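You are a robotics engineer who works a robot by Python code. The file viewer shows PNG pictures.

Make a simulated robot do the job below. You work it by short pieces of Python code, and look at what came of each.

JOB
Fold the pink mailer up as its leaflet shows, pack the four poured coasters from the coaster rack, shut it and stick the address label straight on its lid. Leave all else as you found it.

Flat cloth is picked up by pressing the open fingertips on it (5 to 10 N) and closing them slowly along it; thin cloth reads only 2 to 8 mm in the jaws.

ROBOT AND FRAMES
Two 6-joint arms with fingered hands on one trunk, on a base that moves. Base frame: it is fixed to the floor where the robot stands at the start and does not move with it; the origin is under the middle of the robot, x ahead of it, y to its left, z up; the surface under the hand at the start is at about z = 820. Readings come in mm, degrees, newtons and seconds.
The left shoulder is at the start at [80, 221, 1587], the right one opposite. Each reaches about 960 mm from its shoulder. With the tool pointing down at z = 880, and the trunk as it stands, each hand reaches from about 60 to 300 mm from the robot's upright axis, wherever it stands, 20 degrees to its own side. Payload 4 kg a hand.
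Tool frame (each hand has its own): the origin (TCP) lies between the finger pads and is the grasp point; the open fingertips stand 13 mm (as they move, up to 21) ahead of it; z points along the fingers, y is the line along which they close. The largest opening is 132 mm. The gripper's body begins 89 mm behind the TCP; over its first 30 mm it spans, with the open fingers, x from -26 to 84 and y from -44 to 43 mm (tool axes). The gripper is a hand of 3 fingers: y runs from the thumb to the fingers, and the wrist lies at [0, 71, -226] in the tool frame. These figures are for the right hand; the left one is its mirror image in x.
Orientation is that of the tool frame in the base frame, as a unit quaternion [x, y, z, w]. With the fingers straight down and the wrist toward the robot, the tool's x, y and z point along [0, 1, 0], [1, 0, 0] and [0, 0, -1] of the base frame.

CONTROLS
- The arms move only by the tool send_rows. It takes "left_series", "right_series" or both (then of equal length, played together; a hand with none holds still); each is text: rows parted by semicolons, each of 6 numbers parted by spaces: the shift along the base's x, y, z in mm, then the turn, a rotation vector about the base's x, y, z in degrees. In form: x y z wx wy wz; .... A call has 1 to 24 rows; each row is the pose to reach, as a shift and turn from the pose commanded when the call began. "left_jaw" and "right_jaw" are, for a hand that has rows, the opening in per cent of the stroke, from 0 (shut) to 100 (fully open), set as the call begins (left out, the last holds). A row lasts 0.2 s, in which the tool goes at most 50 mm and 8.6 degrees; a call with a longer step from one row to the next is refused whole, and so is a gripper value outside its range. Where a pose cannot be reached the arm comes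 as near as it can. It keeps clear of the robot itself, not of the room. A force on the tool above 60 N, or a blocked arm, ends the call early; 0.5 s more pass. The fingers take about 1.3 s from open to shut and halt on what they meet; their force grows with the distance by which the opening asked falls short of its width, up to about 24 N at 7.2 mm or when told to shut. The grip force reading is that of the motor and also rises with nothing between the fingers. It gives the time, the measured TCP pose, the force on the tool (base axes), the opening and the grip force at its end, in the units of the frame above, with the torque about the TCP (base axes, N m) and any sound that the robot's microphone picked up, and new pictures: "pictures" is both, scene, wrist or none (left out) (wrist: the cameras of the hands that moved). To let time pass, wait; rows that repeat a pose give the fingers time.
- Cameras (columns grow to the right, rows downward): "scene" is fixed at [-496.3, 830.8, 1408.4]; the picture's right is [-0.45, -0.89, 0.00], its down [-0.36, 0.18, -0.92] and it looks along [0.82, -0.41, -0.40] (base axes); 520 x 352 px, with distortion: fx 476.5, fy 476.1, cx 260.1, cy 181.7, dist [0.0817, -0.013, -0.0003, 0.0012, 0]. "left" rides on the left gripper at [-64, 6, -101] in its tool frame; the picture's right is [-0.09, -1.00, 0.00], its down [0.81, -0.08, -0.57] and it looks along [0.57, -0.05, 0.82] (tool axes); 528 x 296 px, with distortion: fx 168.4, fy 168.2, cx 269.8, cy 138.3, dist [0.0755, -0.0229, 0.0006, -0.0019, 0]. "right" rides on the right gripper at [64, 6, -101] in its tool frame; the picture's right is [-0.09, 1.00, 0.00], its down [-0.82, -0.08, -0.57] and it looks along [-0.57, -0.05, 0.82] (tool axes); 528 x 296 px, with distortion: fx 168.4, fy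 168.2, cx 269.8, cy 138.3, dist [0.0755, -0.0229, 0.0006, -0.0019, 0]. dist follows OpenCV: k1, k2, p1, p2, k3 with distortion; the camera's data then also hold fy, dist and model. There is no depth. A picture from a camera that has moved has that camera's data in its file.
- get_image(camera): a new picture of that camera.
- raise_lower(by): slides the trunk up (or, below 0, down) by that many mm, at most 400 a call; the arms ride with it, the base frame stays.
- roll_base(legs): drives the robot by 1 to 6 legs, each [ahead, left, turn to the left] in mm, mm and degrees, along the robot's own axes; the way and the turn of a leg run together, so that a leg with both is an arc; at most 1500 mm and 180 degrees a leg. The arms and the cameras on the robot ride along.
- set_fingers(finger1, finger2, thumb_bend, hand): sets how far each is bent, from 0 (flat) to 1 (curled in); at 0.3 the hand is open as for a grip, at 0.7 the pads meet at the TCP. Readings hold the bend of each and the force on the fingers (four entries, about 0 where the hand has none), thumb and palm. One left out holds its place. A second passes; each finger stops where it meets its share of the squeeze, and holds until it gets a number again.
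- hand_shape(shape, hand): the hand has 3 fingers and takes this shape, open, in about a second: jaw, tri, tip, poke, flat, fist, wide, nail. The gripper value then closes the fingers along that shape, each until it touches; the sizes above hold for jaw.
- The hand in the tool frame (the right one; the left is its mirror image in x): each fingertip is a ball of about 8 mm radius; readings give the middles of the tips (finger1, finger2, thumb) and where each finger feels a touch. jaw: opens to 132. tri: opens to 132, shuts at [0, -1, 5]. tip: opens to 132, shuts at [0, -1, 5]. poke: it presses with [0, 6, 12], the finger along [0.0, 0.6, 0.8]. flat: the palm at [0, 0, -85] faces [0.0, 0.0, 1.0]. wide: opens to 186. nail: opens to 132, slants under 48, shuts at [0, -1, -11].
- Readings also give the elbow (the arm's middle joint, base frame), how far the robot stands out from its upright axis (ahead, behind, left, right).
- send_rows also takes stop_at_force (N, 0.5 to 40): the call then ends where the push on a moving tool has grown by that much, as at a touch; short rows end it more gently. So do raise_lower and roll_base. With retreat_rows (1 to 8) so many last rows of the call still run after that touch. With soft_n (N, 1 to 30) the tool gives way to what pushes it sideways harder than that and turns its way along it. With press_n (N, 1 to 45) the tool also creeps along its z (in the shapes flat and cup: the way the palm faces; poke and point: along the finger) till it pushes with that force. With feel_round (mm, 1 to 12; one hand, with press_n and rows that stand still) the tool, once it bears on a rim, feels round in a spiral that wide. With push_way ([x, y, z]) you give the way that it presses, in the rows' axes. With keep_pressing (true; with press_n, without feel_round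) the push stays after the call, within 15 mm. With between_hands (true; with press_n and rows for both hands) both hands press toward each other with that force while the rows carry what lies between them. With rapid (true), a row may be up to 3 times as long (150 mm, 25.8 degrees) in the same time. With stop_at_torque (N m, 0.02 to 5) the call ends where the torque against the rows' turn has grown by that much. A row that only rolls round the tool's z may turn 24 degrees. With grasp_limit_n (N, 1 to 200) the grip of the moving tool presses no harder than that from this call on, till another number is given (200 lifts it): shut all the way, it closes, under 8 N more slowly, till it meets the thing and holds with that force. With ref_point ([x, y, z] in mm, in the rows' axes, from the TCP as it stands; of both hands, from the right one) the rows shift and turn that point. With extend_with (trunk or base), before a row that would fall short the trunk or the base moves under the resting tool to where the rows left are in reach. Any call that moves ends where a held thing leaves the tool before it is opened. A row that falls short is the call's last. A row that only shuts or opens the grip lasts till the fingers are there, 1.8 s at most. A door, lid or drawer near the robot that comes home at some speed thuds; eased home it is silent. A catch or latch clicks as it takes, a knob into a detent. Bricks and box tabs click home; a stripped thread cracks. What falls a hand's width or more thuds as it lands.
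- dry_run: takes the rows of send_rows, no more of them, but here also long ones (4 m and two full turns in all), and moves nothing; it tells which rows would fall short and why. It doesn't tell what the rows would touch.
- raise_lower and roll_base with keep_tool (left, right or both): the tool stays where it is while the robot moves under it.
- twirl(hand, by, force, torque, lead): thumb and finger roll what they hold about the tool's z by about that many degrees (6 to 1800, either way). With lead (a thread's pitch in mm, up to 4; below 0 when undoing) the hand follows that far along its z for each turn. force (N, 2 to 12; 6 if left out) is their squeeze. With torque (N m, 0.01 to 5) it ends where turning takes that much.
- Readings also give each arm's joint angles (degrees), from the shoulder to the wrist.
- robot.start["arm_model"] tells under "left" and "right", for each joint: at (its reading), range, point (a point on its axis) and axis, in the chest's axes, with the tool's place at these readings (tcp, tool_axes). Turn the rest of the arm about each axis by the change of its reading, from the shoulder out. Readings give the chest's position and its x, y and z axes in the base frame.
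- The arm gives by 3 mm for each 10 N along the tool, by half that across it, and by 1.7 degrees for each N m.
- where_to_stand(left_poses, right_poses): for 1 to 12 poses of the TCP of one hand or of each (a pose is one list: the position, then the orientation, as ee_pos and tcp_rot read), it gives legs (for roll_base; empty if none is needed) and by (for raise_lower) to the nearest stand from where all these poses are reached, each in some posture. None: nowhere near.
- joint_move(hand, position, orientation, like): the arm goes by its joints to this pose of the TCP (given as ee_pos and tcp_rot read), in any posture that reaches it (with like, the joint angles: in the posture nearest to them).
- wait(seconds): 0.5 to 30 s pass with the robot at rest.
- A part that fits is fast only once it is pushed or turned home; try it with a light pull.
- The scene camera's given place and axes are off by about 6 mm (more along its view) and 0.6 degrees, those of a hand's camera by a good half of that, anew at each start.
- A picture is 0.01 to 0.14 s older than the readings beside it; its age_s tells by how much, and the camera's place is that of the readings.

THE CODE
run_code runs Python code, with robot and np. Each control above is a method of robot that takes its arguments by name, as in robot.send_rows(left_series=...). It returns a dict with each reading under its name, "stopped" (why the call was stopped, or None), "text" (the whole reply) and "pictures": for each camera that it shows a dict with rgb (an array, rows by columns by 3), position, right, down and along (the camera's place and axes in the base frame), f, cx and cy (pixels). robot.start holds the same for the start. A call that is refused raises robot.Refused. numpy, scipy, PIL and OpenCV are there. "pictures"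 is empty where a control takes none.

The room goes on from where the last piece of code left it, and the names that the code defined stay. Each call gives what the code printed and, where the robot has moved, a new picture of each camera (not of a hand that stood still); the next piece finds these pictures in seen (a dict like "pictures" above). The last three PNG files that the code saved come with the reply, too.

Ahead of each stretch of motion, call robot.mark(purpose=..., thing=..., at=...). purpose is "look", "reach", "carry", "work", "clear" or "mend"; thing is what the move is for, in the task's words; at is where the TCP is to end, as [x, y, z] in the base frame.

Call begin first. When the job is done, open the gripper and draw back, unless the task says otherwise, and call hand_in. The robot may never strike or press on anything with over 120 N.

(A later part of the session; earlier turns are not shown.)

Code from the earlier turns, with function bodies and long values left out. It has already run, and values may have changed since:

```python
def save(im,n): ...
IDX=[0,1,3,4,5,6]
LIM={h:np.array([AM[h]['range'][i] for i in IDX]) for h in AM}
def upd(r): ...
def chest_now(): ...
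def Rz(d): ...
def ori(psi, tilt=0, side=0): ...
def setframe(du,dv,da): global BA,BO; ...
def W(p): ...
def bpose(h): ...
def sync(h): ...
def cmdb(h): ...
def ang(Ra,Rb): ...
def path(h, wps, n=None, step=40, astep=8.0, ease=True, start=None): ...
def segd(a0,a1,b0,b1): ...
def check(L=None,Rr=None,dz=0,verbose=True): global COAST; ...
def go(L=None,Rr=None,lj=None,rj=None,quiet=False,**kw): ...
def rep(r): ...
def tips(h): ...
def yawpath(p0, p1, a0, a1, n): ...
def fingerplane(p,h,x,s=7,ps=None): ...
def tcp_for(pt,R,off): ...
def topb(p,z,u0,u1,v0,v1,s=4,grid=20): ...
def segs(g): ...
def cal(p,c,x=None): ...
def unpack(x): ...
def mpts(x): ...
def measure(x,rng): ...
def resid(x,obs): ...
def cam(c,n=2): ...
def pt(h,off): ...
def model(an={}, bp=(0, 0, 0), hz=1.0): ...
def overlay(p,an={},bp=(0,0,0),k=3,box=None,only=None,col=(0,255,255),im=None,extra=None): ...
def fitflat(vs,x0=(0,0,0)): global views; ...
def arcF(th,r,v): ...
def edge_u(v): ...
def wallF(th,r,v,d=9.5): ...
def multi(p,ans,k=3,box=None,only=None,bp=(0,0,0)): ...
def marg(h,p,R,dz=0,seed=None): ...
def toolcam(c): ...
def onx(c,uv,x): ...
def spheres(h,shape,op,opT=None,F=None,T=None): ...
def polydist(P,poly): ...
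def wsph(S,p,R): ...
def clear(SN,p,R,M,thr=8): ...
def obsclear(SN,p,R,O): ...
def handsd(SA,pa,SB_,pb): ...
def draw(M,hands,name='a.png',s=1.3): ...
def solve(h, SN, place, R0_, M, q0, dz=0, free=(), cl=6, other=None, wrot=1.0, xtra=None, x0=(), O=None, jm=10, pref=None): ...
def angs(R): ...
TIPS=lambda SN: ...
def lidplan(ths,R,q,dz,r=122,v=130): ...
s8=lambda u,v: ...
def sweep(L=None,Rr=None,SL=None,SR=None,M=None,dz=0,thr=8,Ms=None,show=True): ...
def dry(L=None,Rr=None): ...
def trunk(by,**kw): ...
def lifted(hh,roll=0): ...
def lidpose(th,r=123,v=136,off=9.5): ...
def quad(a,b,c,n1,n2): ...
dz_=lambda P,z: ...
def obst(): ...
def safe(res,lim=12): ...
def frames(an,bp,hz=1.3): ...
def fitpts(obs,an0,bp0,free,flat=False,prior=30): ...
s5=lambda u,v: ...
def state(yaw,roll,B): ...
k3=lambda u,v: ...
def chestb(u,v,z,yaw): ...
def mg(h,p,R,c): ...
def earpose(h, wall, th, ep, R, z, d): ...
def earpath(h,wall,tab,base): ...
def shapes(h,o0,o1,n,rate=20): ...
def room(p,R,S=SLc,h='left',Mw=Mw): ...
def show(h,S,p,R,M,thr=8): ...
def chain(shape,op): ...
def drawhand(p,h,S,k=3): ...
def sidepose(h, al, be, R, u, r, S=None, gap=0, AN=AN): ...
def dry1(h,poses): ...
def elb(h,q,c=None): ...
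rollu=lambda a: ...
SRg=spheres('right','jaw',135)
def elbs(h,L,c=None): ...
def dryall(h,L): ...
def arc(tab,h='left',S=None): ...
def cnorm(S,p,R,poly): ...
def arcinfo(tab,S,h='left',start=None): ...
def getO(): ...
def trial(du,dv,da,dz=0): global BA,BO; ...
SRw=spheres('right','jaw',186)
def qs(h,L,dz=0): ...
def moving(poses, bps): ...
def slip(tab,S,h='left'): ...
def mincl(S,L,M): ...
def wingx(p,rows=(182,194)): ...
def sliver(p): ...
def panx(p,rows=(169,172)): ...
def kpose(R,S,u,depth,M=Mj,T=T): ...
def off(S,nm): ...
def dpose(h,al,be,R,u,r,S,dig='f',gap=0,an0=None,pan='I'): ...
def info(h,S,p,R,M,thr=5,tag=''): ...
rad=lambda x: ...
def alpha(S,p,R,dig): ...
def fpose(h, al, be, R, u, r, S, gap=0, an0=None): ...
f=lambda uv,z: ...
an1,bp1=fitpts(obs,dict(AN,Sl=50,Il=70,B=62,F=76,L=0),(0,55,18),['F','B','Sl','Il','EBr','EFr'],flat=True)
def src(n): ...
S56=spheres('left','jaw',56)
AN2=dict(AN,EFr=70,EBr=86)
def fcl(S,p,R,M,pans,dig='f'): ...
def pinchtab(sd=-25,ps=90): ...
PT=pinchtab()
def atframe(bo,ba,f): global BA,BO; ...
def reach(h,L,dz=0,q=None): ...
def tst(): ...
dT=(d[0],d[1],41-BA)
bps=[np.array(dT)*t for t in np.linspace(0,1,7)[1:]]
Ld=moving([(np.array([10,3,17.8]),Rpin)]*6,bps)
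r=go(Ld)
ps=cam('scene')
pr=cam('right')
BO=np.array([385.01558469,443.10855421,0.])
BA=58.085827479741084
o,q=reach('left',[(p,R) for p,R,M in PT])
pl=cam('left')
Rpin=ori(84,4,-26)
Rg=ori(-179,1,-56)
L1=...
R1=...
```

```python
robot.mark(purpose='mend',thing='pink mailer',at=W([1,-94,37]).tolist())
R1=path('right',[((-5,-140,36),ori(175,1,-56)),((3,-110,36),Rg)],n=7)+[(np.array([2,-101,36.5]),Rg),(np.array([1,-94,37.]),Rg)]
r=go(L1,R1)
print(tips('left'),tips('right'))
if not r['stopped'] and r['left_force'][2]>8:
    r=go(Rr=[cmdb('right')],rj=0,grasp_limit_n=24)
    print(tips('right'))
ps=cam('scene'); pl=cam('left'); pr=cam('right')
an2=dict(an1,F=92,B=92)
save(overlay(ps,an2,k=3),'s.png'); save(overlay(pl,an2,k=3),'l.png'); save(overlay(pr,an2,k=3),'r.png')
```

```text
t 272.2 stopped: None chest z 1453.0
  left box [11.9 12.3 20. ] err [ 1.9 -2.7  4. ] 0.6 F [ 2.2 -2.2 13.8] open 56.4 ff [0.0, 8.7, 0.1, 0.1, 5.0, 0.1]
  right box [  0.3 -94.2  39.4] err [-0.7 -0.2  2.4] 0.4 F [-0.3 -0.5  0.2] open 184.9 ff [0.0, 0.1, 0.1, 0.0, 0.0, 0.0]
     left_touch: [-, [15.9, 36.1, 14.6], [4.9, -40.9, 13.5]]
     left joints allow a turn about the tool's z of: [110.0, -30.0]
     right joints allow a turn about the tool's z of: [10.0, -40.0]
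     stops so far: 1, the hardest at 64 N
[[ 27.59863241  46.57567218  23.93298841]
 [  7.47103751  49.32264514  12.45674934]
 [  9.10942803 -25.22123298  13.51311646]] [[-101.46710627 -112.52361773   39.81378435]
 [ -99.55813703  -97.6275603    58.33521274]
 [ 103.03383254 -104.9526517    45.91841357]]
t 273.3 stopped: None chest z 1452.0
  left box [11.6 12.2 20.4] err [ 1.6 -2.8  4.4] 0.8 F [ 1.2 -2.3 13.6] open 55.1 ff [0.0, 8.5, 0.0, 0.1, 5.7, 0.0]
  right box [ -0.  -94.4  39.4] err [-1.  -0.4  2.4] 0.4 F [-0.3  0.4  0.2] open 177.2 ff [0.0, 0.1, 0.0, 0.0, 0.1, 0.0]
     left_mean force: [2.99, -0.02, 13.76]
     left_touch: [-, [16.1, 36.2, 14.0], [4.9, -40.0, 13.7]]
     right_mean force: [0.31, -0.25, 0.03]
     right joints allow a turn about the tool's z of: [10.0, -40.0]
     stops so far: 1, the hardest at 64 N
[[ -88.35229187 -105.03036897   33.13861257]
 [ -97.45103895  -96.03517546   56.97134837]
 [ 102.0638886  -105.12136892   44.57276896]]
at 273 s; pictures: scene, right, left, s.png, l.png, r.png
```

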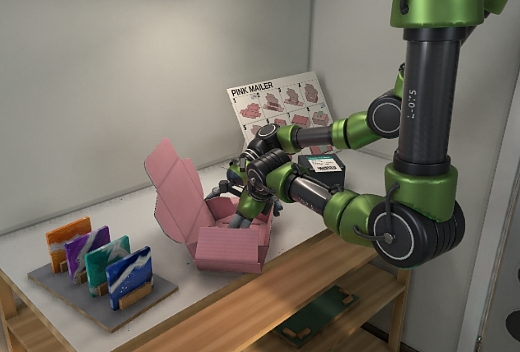

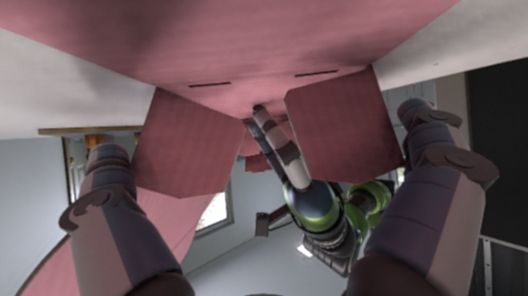

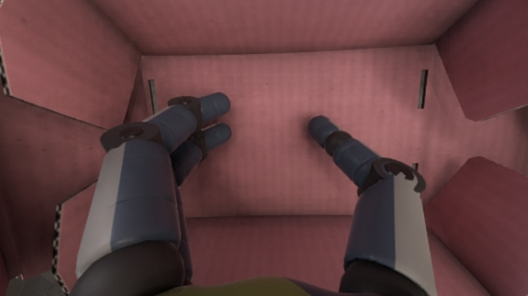

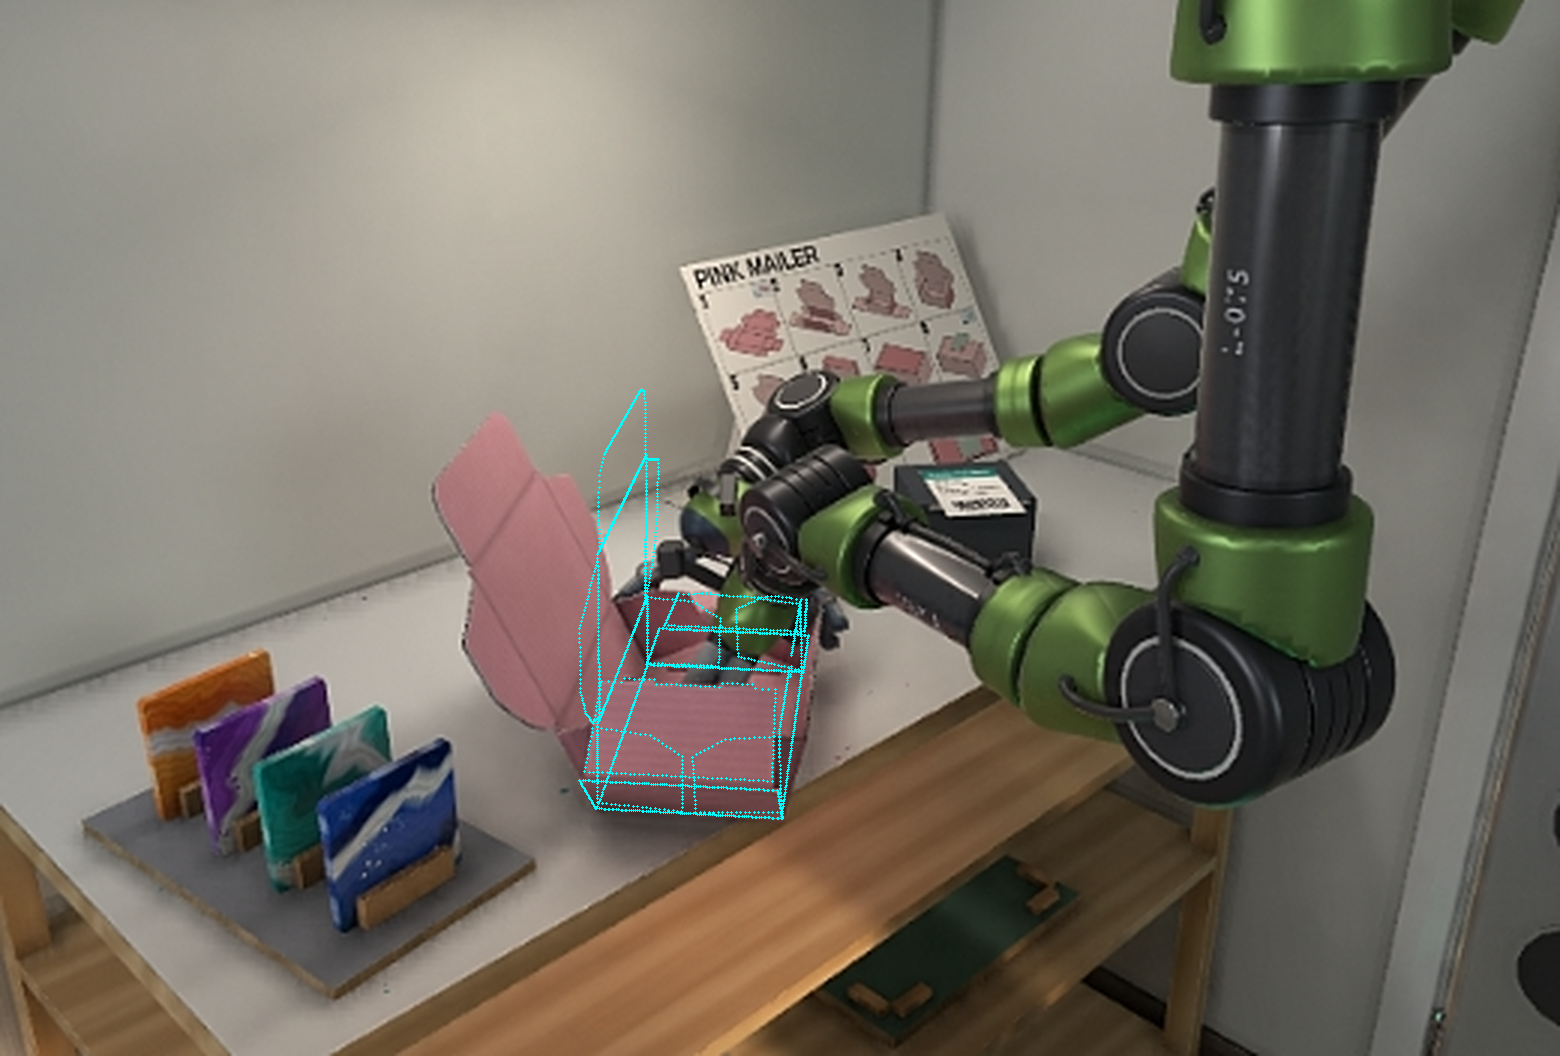

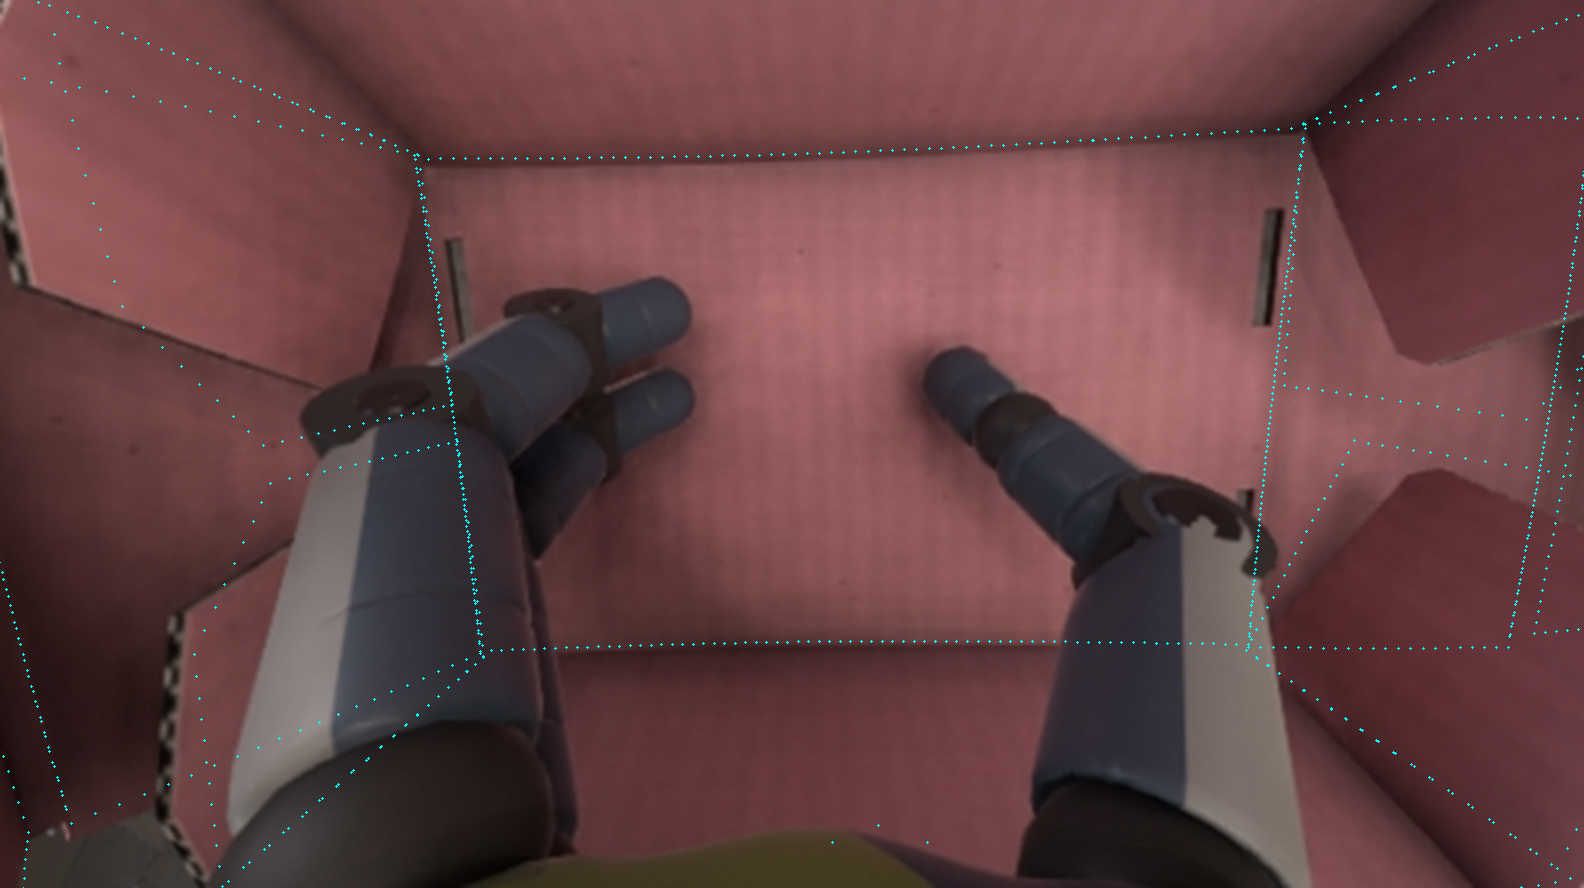

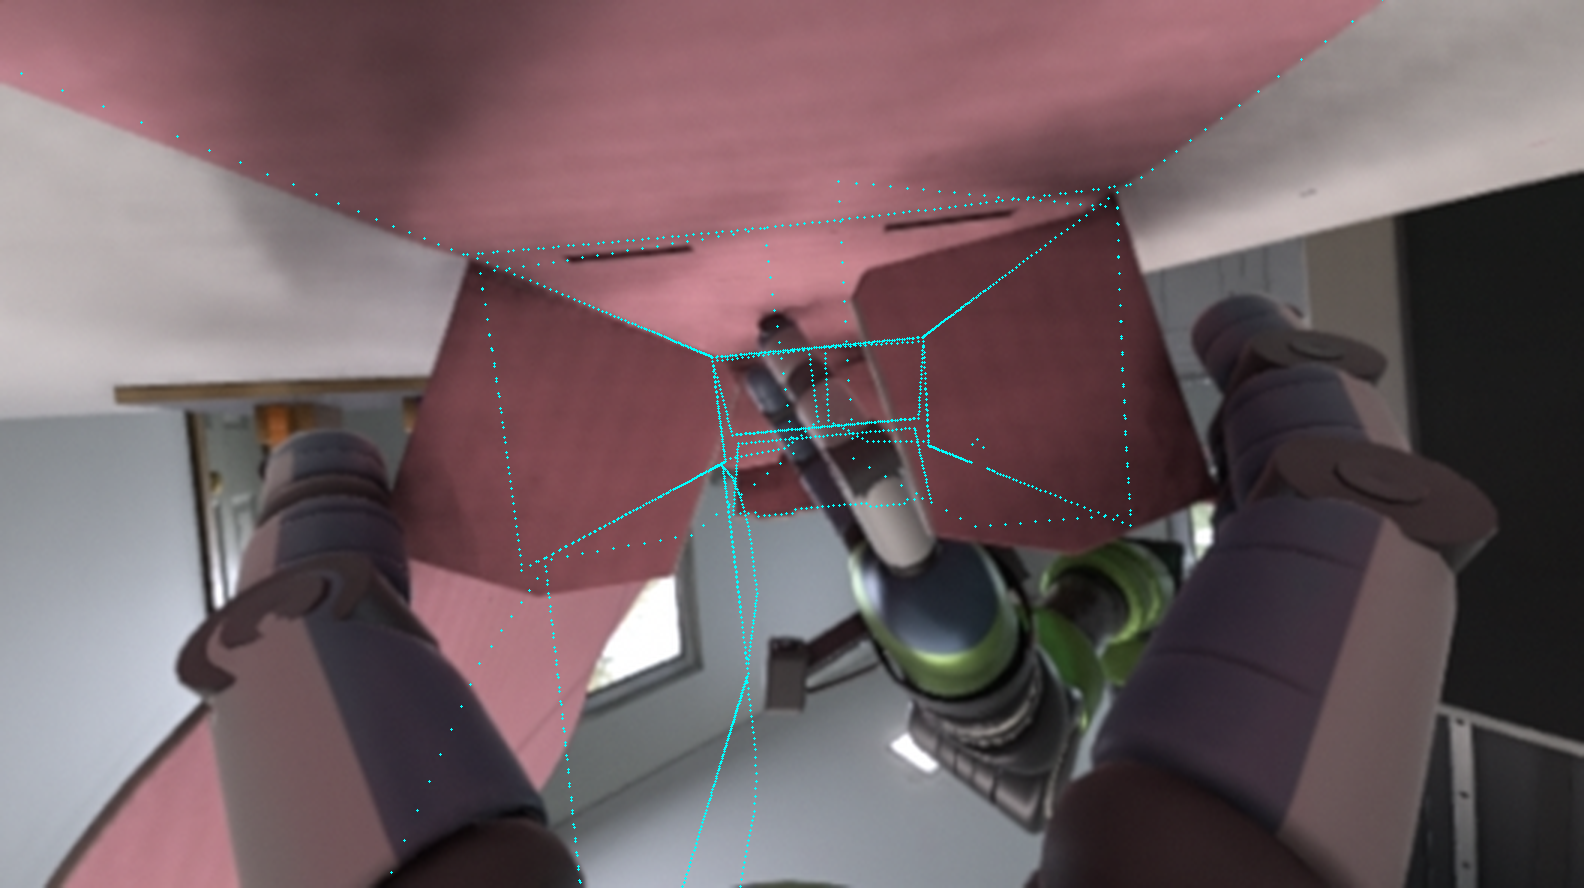

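```python
robot.mark(purpose='work',thing='pink mailer front and back walls',at=W([1,-94,37]).tolist())
r=upd(robot.wait(seconds=1.0)); rep(r); print(tips('right'))
print(r['text'][:1500])
```

```text
t 274.3 stopped: None chest z 1452.1
  left box [11.6 12.2 20.4] err [ 1.6 -2.8  4.4] 0.7 F [ 3.  -1.4 13.7] open 55.1 ff [0.0, 8.3, 0.0, 0.0, 5.6, 0.0]
  right box [ -0.2 -96.1  39.5] err [-1.2 -2.1  2.5] 0.6 F [-2.5 -2.8  3.5] open 145.0 ff [4.9, 0.0, 0.1, 0.0, 2.9, 0.0]
     left_mean force: [2.64, 0.28, 13.98]
     left_touch: [-, [16.1, 36.3, 13.9], [4.7, -40.3, 13.5]]
     right_mean force: [0.9, -1.0, 0.87]
     right_touch: [[11.6, 67.5, 1.1], -, [-2.7, -71.4, -11.8]]
     stops so far: 1, the hardest at 64 N
[[ -73.93525977 -100.40192311   29.25868866]
 [ -78.66203458  -89.82690313   50.0610095 ]
 [  83.99193187  -96.31896967   38.94794203]]
clock: 274.3
left_ee_pos: [380.8, 459.4, 840.8]
left_tcp_rot: [-0.419, 0.878, 0.13, 0.193]
left_force: [2.8, 1.8, 13.7]
left_mean force: [2.64, 0.28, 13.98]
left_moment: [0.05, 0.1, -0.04]
left_opening: 55.1
left_grip_force: 0.0
left_shape: jaw
left_bend: [0.53, 0.53, 0.53]
left_finger forces: [0.0, 8.3, 0.0, 0.0, 5.6, 0.0]
left_fingertips: [[-11.4, 35.9, 4.0], [11.9, 35.7, 5.2], [-0.6, -37.3, 5.1]]
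left_touch: [-, [16.1, 36.3, 13.9], [4.7, -40.3, 13.5]]
left_joint angles: [-19.4, -11.9, 0.0, 103.1, 15.2, -49.9, 117.1]
left_elbow: [-70.1, 363.6, 1077.9]
right_ee_pos: [466.5, 392.1, 859.9]
right_tcp_rot: [0.848, -0.244, -0.456, -0.118]
right_force: [1.1, -3.6, 3.5]
right_mean force: [0.9, -1.0, 0.87]
right_moment: [-0.1, 0.06, -0.06]
right_opening: 145.0
right_grip_force: 23.5
right_shape: wide
right_bend: [0.31, 0.26, 0.31]
right_finger forces: [4.9, 0.0, 0.1, 0.0, 2.9, 0.0]
right_fingertips: [[11.9, 73.5, 3.6], [-11.2, 78.6, 0.9], [-0.6, -84.2, -1.5]]
right_touch: [[11.6, 67.5, 1.1], -, [-2.7, -71.4, -11.8]]
right_joint angles: [-4.0, 19.7, 0.0, 55.5, 67.4, -67.2, 151.6]
right_elbow: [319.2, 65.2, 1113.7]
trunk travel left (down, up): [-705.0, 135.0]
robot x, y, heading: [5.5, 139.6, 28.0]
stands out: [629.0, 290.0, 311.0, 299.0]
chest position: [8.0, 136.2, 1452.1]
chest axes: [[0.8821, 0.4711, -0.0011], [-0.4711, 0.8821, 0.0009], [0.0014, -0.0003, 1.0]]
stops so far: 1, the hardest at 64 N
at 274 s; pictures: scene, right
```

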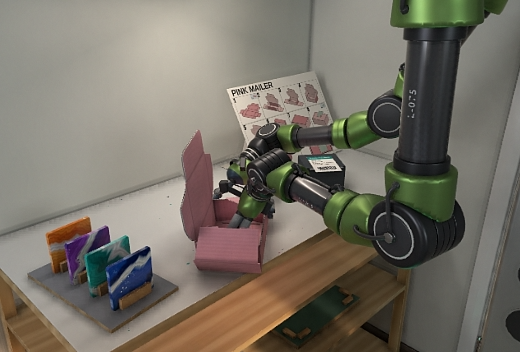

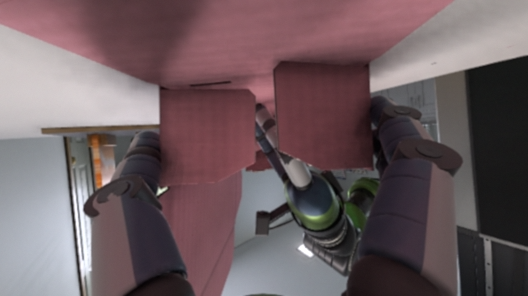

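```python
r=upd(robot.wait(seconds=0.5)); rep(r); print(tips('right'))
ps=cam('scene'); pl=cam('left'); pr=cam('right')
save(overlay(ps,an2,k=3),'s.png'); save(overlay(pl,an2,k=3),'l.png'); save(overlay(pr,an2,k=3),'r.png')
```

```text
t 274.9 stopped: None chest z 1452.1
  left box [11.9 12.8 20.3] err [ 1.9 -2.2  4.3] 0.7 F [ 3.3 -0.9 14.6] open 54.5 ff [0.0, 9.1, 0.0, 0.1, 4.8, 0.0]
  right box [ -0.5 -96.2  41. ] err [-1.5 -2.2  4. ] 0.4 F [-6.5 -4.   4.6] open 131.3 ff [19.5, 12.4, 0.0, 0.0, 24.7, 0.0]
     left_mean force: [2.53, 2.77, 14.04]
     left_touch: [-, [16.5, 37.1, 14.8], [4.6, -38.9, 14.2]]
     right_mean force: [0.35, -6.91, 4.3]
     right_touch: [[11.2, 63.0, 4.0], [-10.6, 62.4, 3.9], [-1.1, -69.1, -8.4]]
     stops so far: 1, the hardest at 64 N
[[ -68.50864334 -101.31742651   30.23028389]
 [ -68.9873829   -86.75451305   49.49040747]
 [  78.70569222  -94.17455027   37.92370479]]
at 275 s; pictures: scene, right, s.png, l.png, r.png
```

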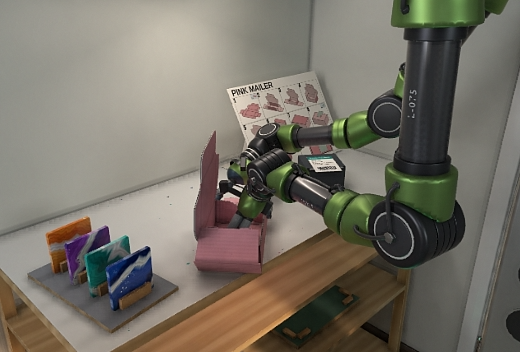

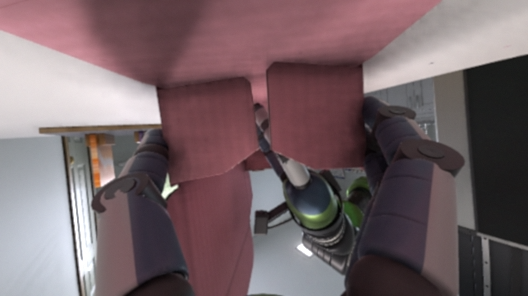

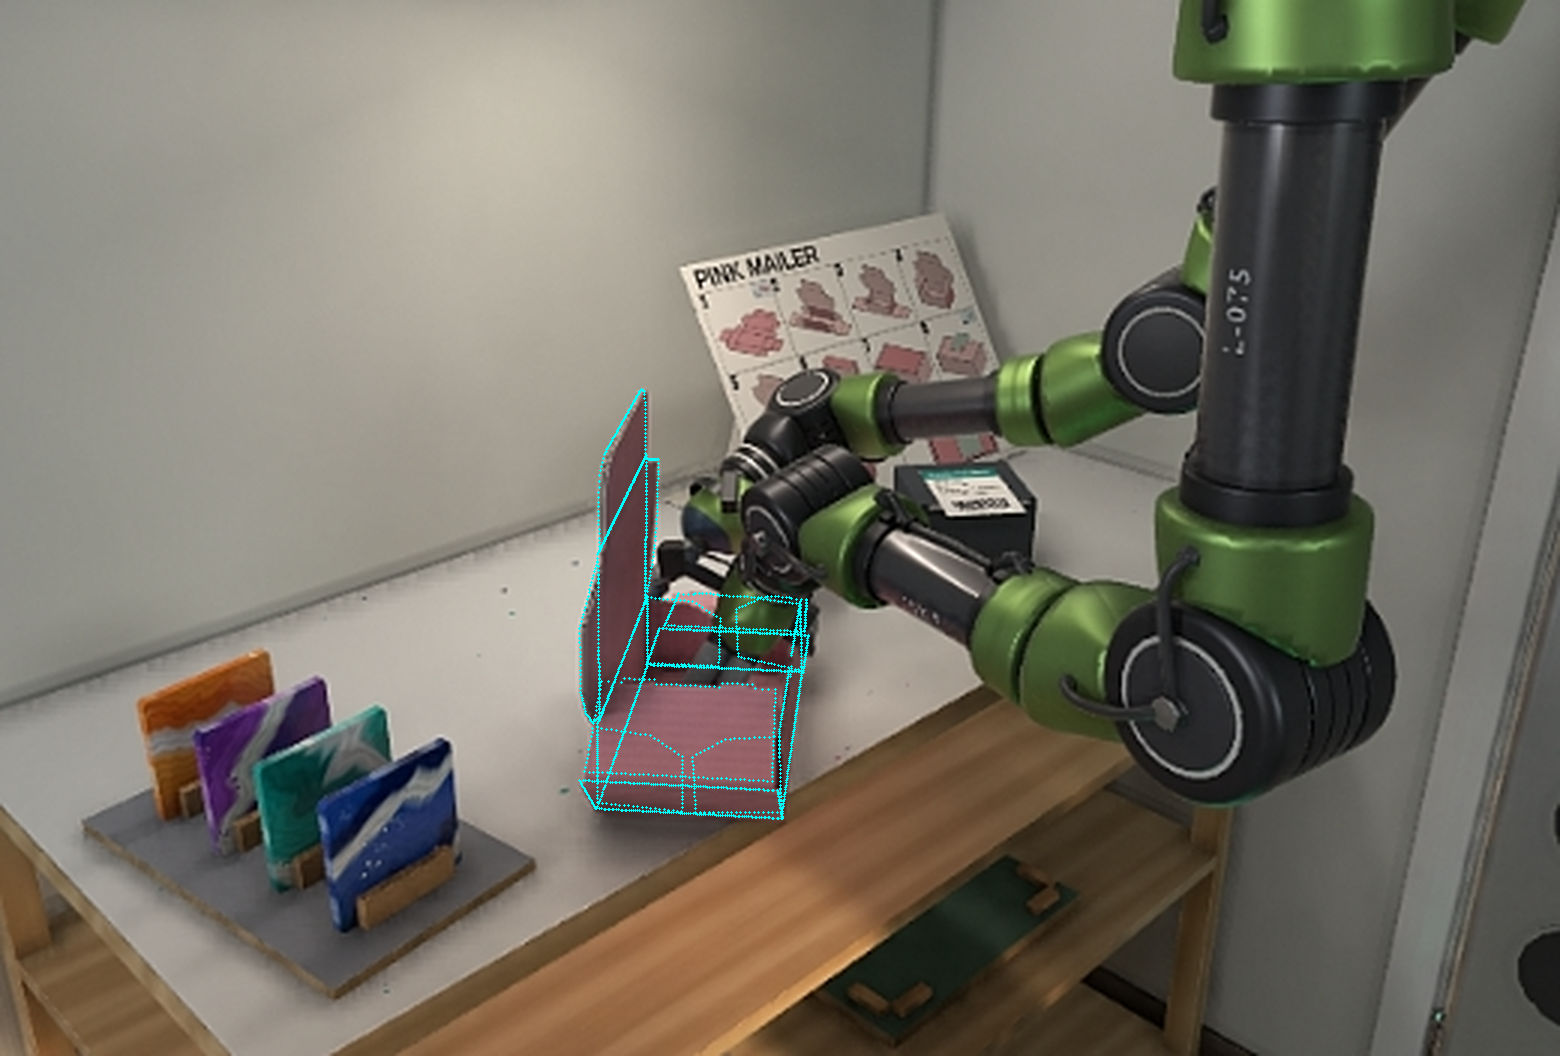

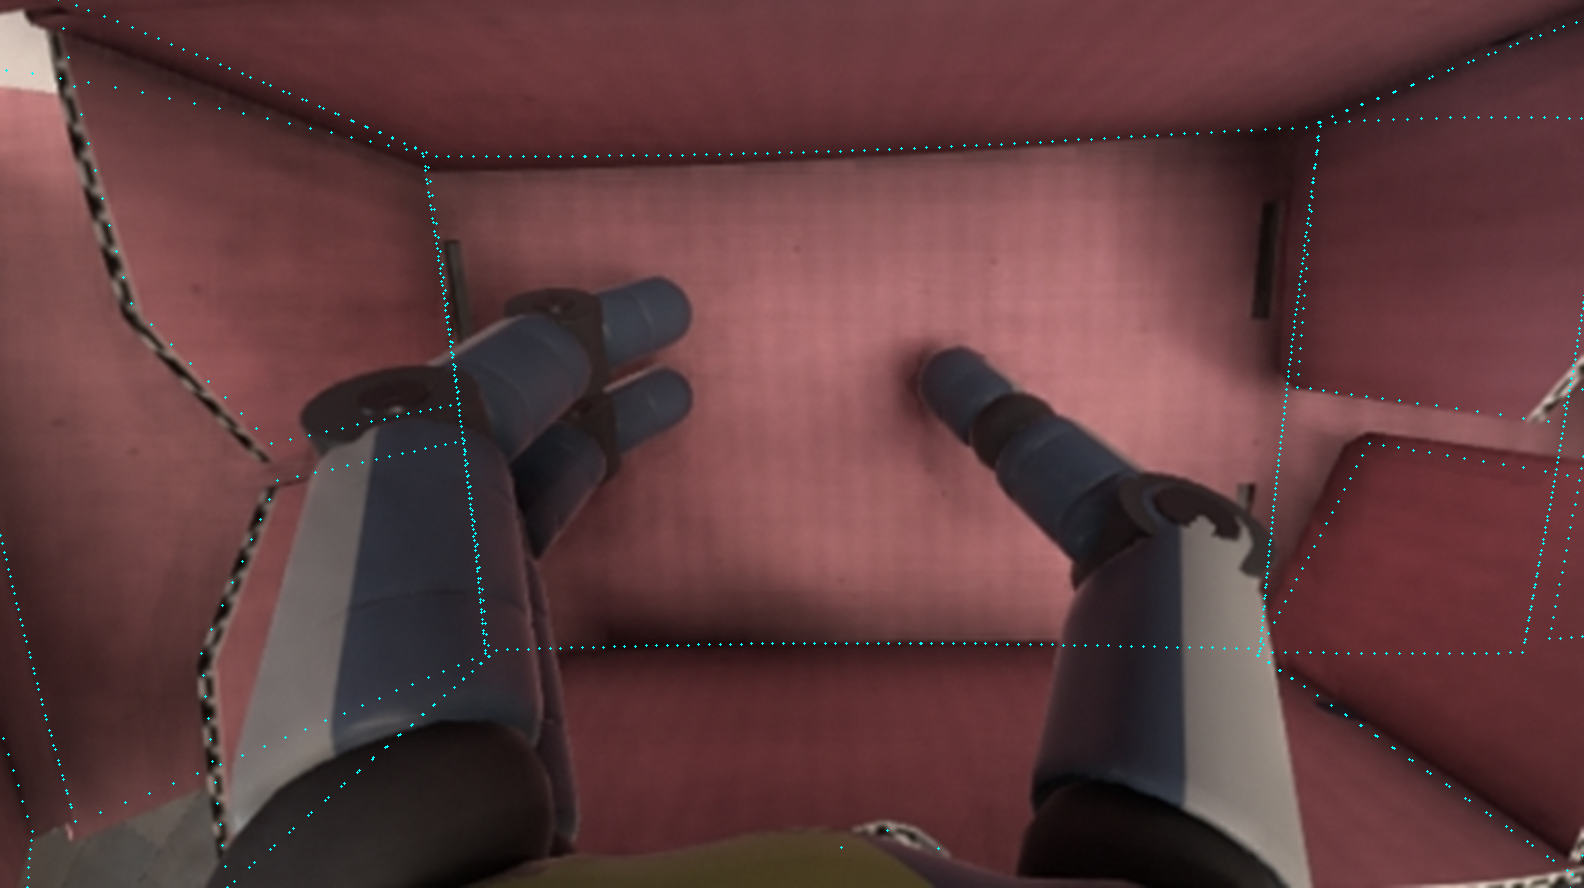

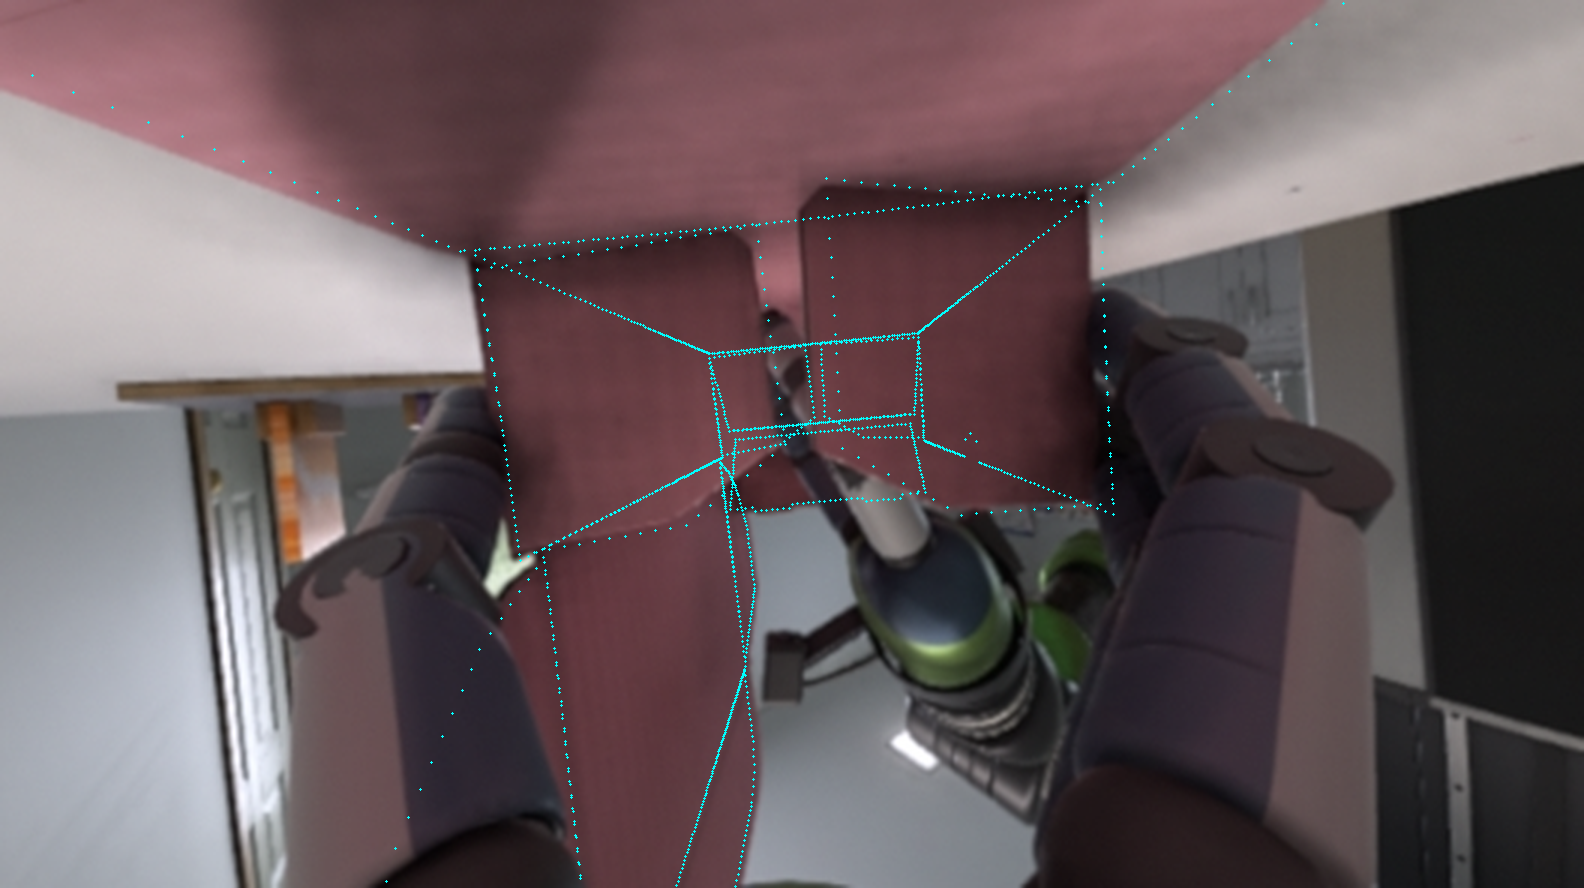

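```python
ch=chest_now(); O=getO()
for ps_ in(90,84,78):
  for sd in(-25,-15,-5):
    P_=pinchtab(sd,ps_); L=[(P_[0][0]+[0,25,25],P_[0][1])]+[(p,R) for p,R,M in P_]
    o,q=reach('left',L); cl={}
    for p,R,M in P_:
        for k,v in clear(S56,p,R,M,12).items():
            if k[1] not in('Sl','Pl','Il','EFl','EBl') or k[0][0] not in 'ft': cl[k]=min(v,cl.get(k,99))
    print(ps_,sd,o[0],o[1],o[3],o[5],o[-1],cl,round(min(obsclear(S56,p,R,O)['coast'].min() for p,R in L)))
```

```text
90 -25 (28, -21, 121) (35, -31, 136) (36, -56, 160) (31, -60, 201) (33, -43, 225) {('f2tip', 'table'): 11.3} 126
90 -15 (21, 2, 145) (27, -4, 154) (38, -24, 167) (32, -28, 196) (34, -13, 216) {('cam', 'Wl'): 3.7} 109
90 -5 (14, 27, 173) (20, 23, 177) (30, 9, 183) (36, 7, 201) (38, 21, 214) {('cam', 'Wl'): -17.9, ('cam', 'L'): 4.3} 87
84 -25 (22, -4, 137) (28, -11, 147) (38, -34, 162) (33, -45, 194) (34, -36, 217) {('f2tip', 'table'): 11.3} 119
84 -15 (15, 18, 163) (21, 13, 169) (32, -3, 176) (34, -11, 196) (35, -3, 213) {('cam', 'Wl'): -5.5, ('cam', 'L'): 7.9} 98
84 -5 (9, 44, 190) (15, 41, 193) (24, 29, 194) (33, 26, 205) (36, 33, 214) {('cam', 'Wl'): -17.3, ('cam', 'L'): -2.1} 77
78 -25 (16, 12, 154) (22, 6, 161) (33, -14, 169) (35, -27, 192) (35, -28, 211) {('cam', 'Wl'): 8.0, ('f2tip', 'table'): 11.3} 109
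78 -15 (10, 35, 180) (15, 32, 184) (25, 16, 186) (36, 7, 199) (37, 6, 211) {('cam', 'Wl'): -14.2, ('cam', 'L'): 1.4} 88
78 -5 (5, 61, 206) (10, 60, 208) (18, 49, 205) (27, 44, 210) (31, 45, 215) {('cam', 'Wl'): -13.1, ('cam', 'L'): -7.2} 67
at 275 s; pictures: none, as the robot has not moved
```

```python
tgt=np.array([428,412,0.]); d=Rz(BA).T@(tgt-BO); dT=np.array([d[0],d[1],43-BA]); print(dT)
PT=pinchtab(-25,90); Mst=model(dict(AN2,Sl=50,Il=92))
wp=[((9,12,60),ori(84,2,-26)),((2,28,118),ori(86,-6,-25)),((-2,70,142),ori(88,-15,-25)),((-2,120,132),ori(90,-30,-25)),((-2,148,102),ori(90,-42,-25)),((-2,148,84),ori(90,-46,-25))]
n=14
Lb=path('left',wp,n=n); 
s_=np.clip((np.arange(1,n+1)-2)/9,0,1); s_=s_*s_*(3-2*s_); bps=[dT*t for t in s_]
L1=moving(Lb,bps); g0=cmdb('right'); R1=moving([g0]*n,bps)
Ms=[model(dict(AN2,Sl=50,Il=92),b_) for b_ in bps]
res=sweep(L1,R1,S56,SRg,None,Ms=Ms,thr=12)
print(elbs('left',L1)); print(dryall('left',L1),dryall('right',R1))
print(max(ang(a[1],b_[1]) for a,b_ in zip(L1,L1[1:])),max(np.linalg.norm(a[0]-b_[0]) for a,b_ in zip(L1,L1[1:])))
```

```text
[ -3.68257582 -52.93241672 -15.08582748]
14 rows {'r f23-F': (-6.2, 0), 'r f22-F': (-10.5, 0), 'r f12-F': (1.5, 0), 'r f13-F': (-3.9, 0), 'r f2tip-F': (0.1, 0), 'r f1tip-F': (-0.5, 0), 'r thtip-B': (1.5, 0), 'r th3-B': (-2.1, 0), 'r th2-B': (-5.1, 0), 'r f23-EFr': (-1.9, 0), 'r f22-EFr': (-10.3, 0), 'r f12-EFr': (0.8, 0), 'r f21-EFr': (10.0, 0), 'r f13-EFr': (-3.9, 0), 'r f1tip-EFr': (1.8, 0), 'r thtip-EBr': (9.3, 0), 'r th3-EBr': (-0.5, 0), 'r th2-EBr': (-5.1, 0), 'r th1-Wr': (9.1, 0), 'r th2-Wr': (11.3, 0), 'l f2tip-Il': (7.7, 13), 'r J7': (14.2, 13), 'l f2tip-Pl': (4.8, 13), 'l f23-Sl': (10.5, 13), 'l f2tip-Sl': (4.8, 13), 'l f23-Pl': (10.5, 13), 'l f23-Il': (11.9, 13), 'l thtip-Il': (9.0, 13)}
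  end q {'left': [29, -14, 96, 90, -85, 65], 'right': [3, 11, 67, 66, -61, 158]}
[(37, 232), (36, 232), (26, 234), (20, 234), (13, 232), (0, 228), (-5, 221), (-6, 213), (-3, 206), (0, 200), (4, 195), (9, 191), (17, 190), (25, 192)]
every row is in reach every row is in reach
4.729904443350332 22.062394428575132
at 275 s; pictures: scene
```

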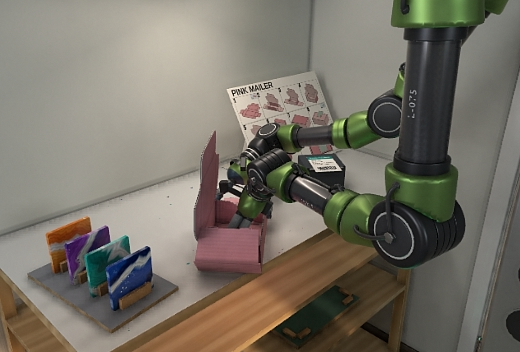

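```python
R1=moving([(g0[0]+[0,0,1.5],g0[1])]*n,bps)
robot.mark(purpose='reach',thing='pink mailer left side wall',at=W(L1[-1][0]).tolist())
r=go(L1,R1)
if not r['stopped']: setframe(*dT); O=getO()
rep(r); print(tips('left'),tips('right'))
ps=cam('scene'); pl=cam('left'); pr=cam('right')
an2=dict(AN2,Sl=50,Il=92)
save(overlay(ps,an2,k=3),'s.png'); save(overlay(pl,an2,k=3),'l.png'); save(overlay(pr,an2,k=3),'r.png')
```

```text
t 278.4 stopped: None chest z 1452.4
  left box [33.3 90.4 83.8] err [ 0.4 -0.1 -0.2] 0.2 F [-1.6  2.4  2.3] open 55.6 ff [0.0, 2.8, 0.1, 0.1, 0.0, 0.0]
  right box [ -28.9 -144.3   39.1] err [-1.7 -0.3  0.6] 0.6 F [-1.5  0.7  6.2] open 130.7 ff [17.3, 11.5, 0.0, 0.1, 25.4, 0.1]
     left_touch: [-, [16.0, 35.4, 13.9], -]
     right_touch: [[11.5, 59.0, 5.1], [-10.4, 58.6, 5.5], [-0.7, -74.8, -7.7]]
     left joints allow a turn about the tool's z of: [250.0, -50.0]
     right joints allow a turn about the tool's z of: [10.0, -70.0]
     stops so far: 1, the hardest at 64 N
t 278.4 stopped: None chest z 1452.4
  left box [ -1.6 148.   83.8] err [ 0.4  0.  -0.2] 0.2 F [-2.2  1.9  2.3] open 55.6 ff [0.0, 2.8, 0.1, 0.1, 0.0, 0.0]
  right box [ -0.6 -94.8  39.1] err [-1.6 -0.8  0.6] 0.6 F [-1.6  0.3  6.2] open 130.7 ff [17.3, 11.5, 0.0, 0.1, 25.4, 0.1]
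     left_touch: [-, [16.0, 35.4, 13.9], -]
     right_touch: [[11.5, 59.0, 5.1], [-10.4, 58.6, 5.5], [-0.7, -74.8, -7.7]]
     left joints allow a turn about the tool's z of: [250.0, -50.0]
     right joints allow a turn about the tool's z of: [10.0, -70.0]
     stops so far: 1, the hardest at 64 N
[[ 1.05775702e+01  1.73794154e+02  5.88240905e+01]
 [-9.92596373e+00  1.64830432e+02  5.20368377e+01]
 [-9.23116626e-02  1.19166257e+02  1.07512349e+02]] [[-64.95735999 -98.41075987  27.3254053 ]
 [-64.05922769 -83.20506827  46.97916579]
 [ 82.78360043 -93.15121225  37.24890124]]
at 279 s; pictures: scene, right, left, s.png, l.png, r.png
```

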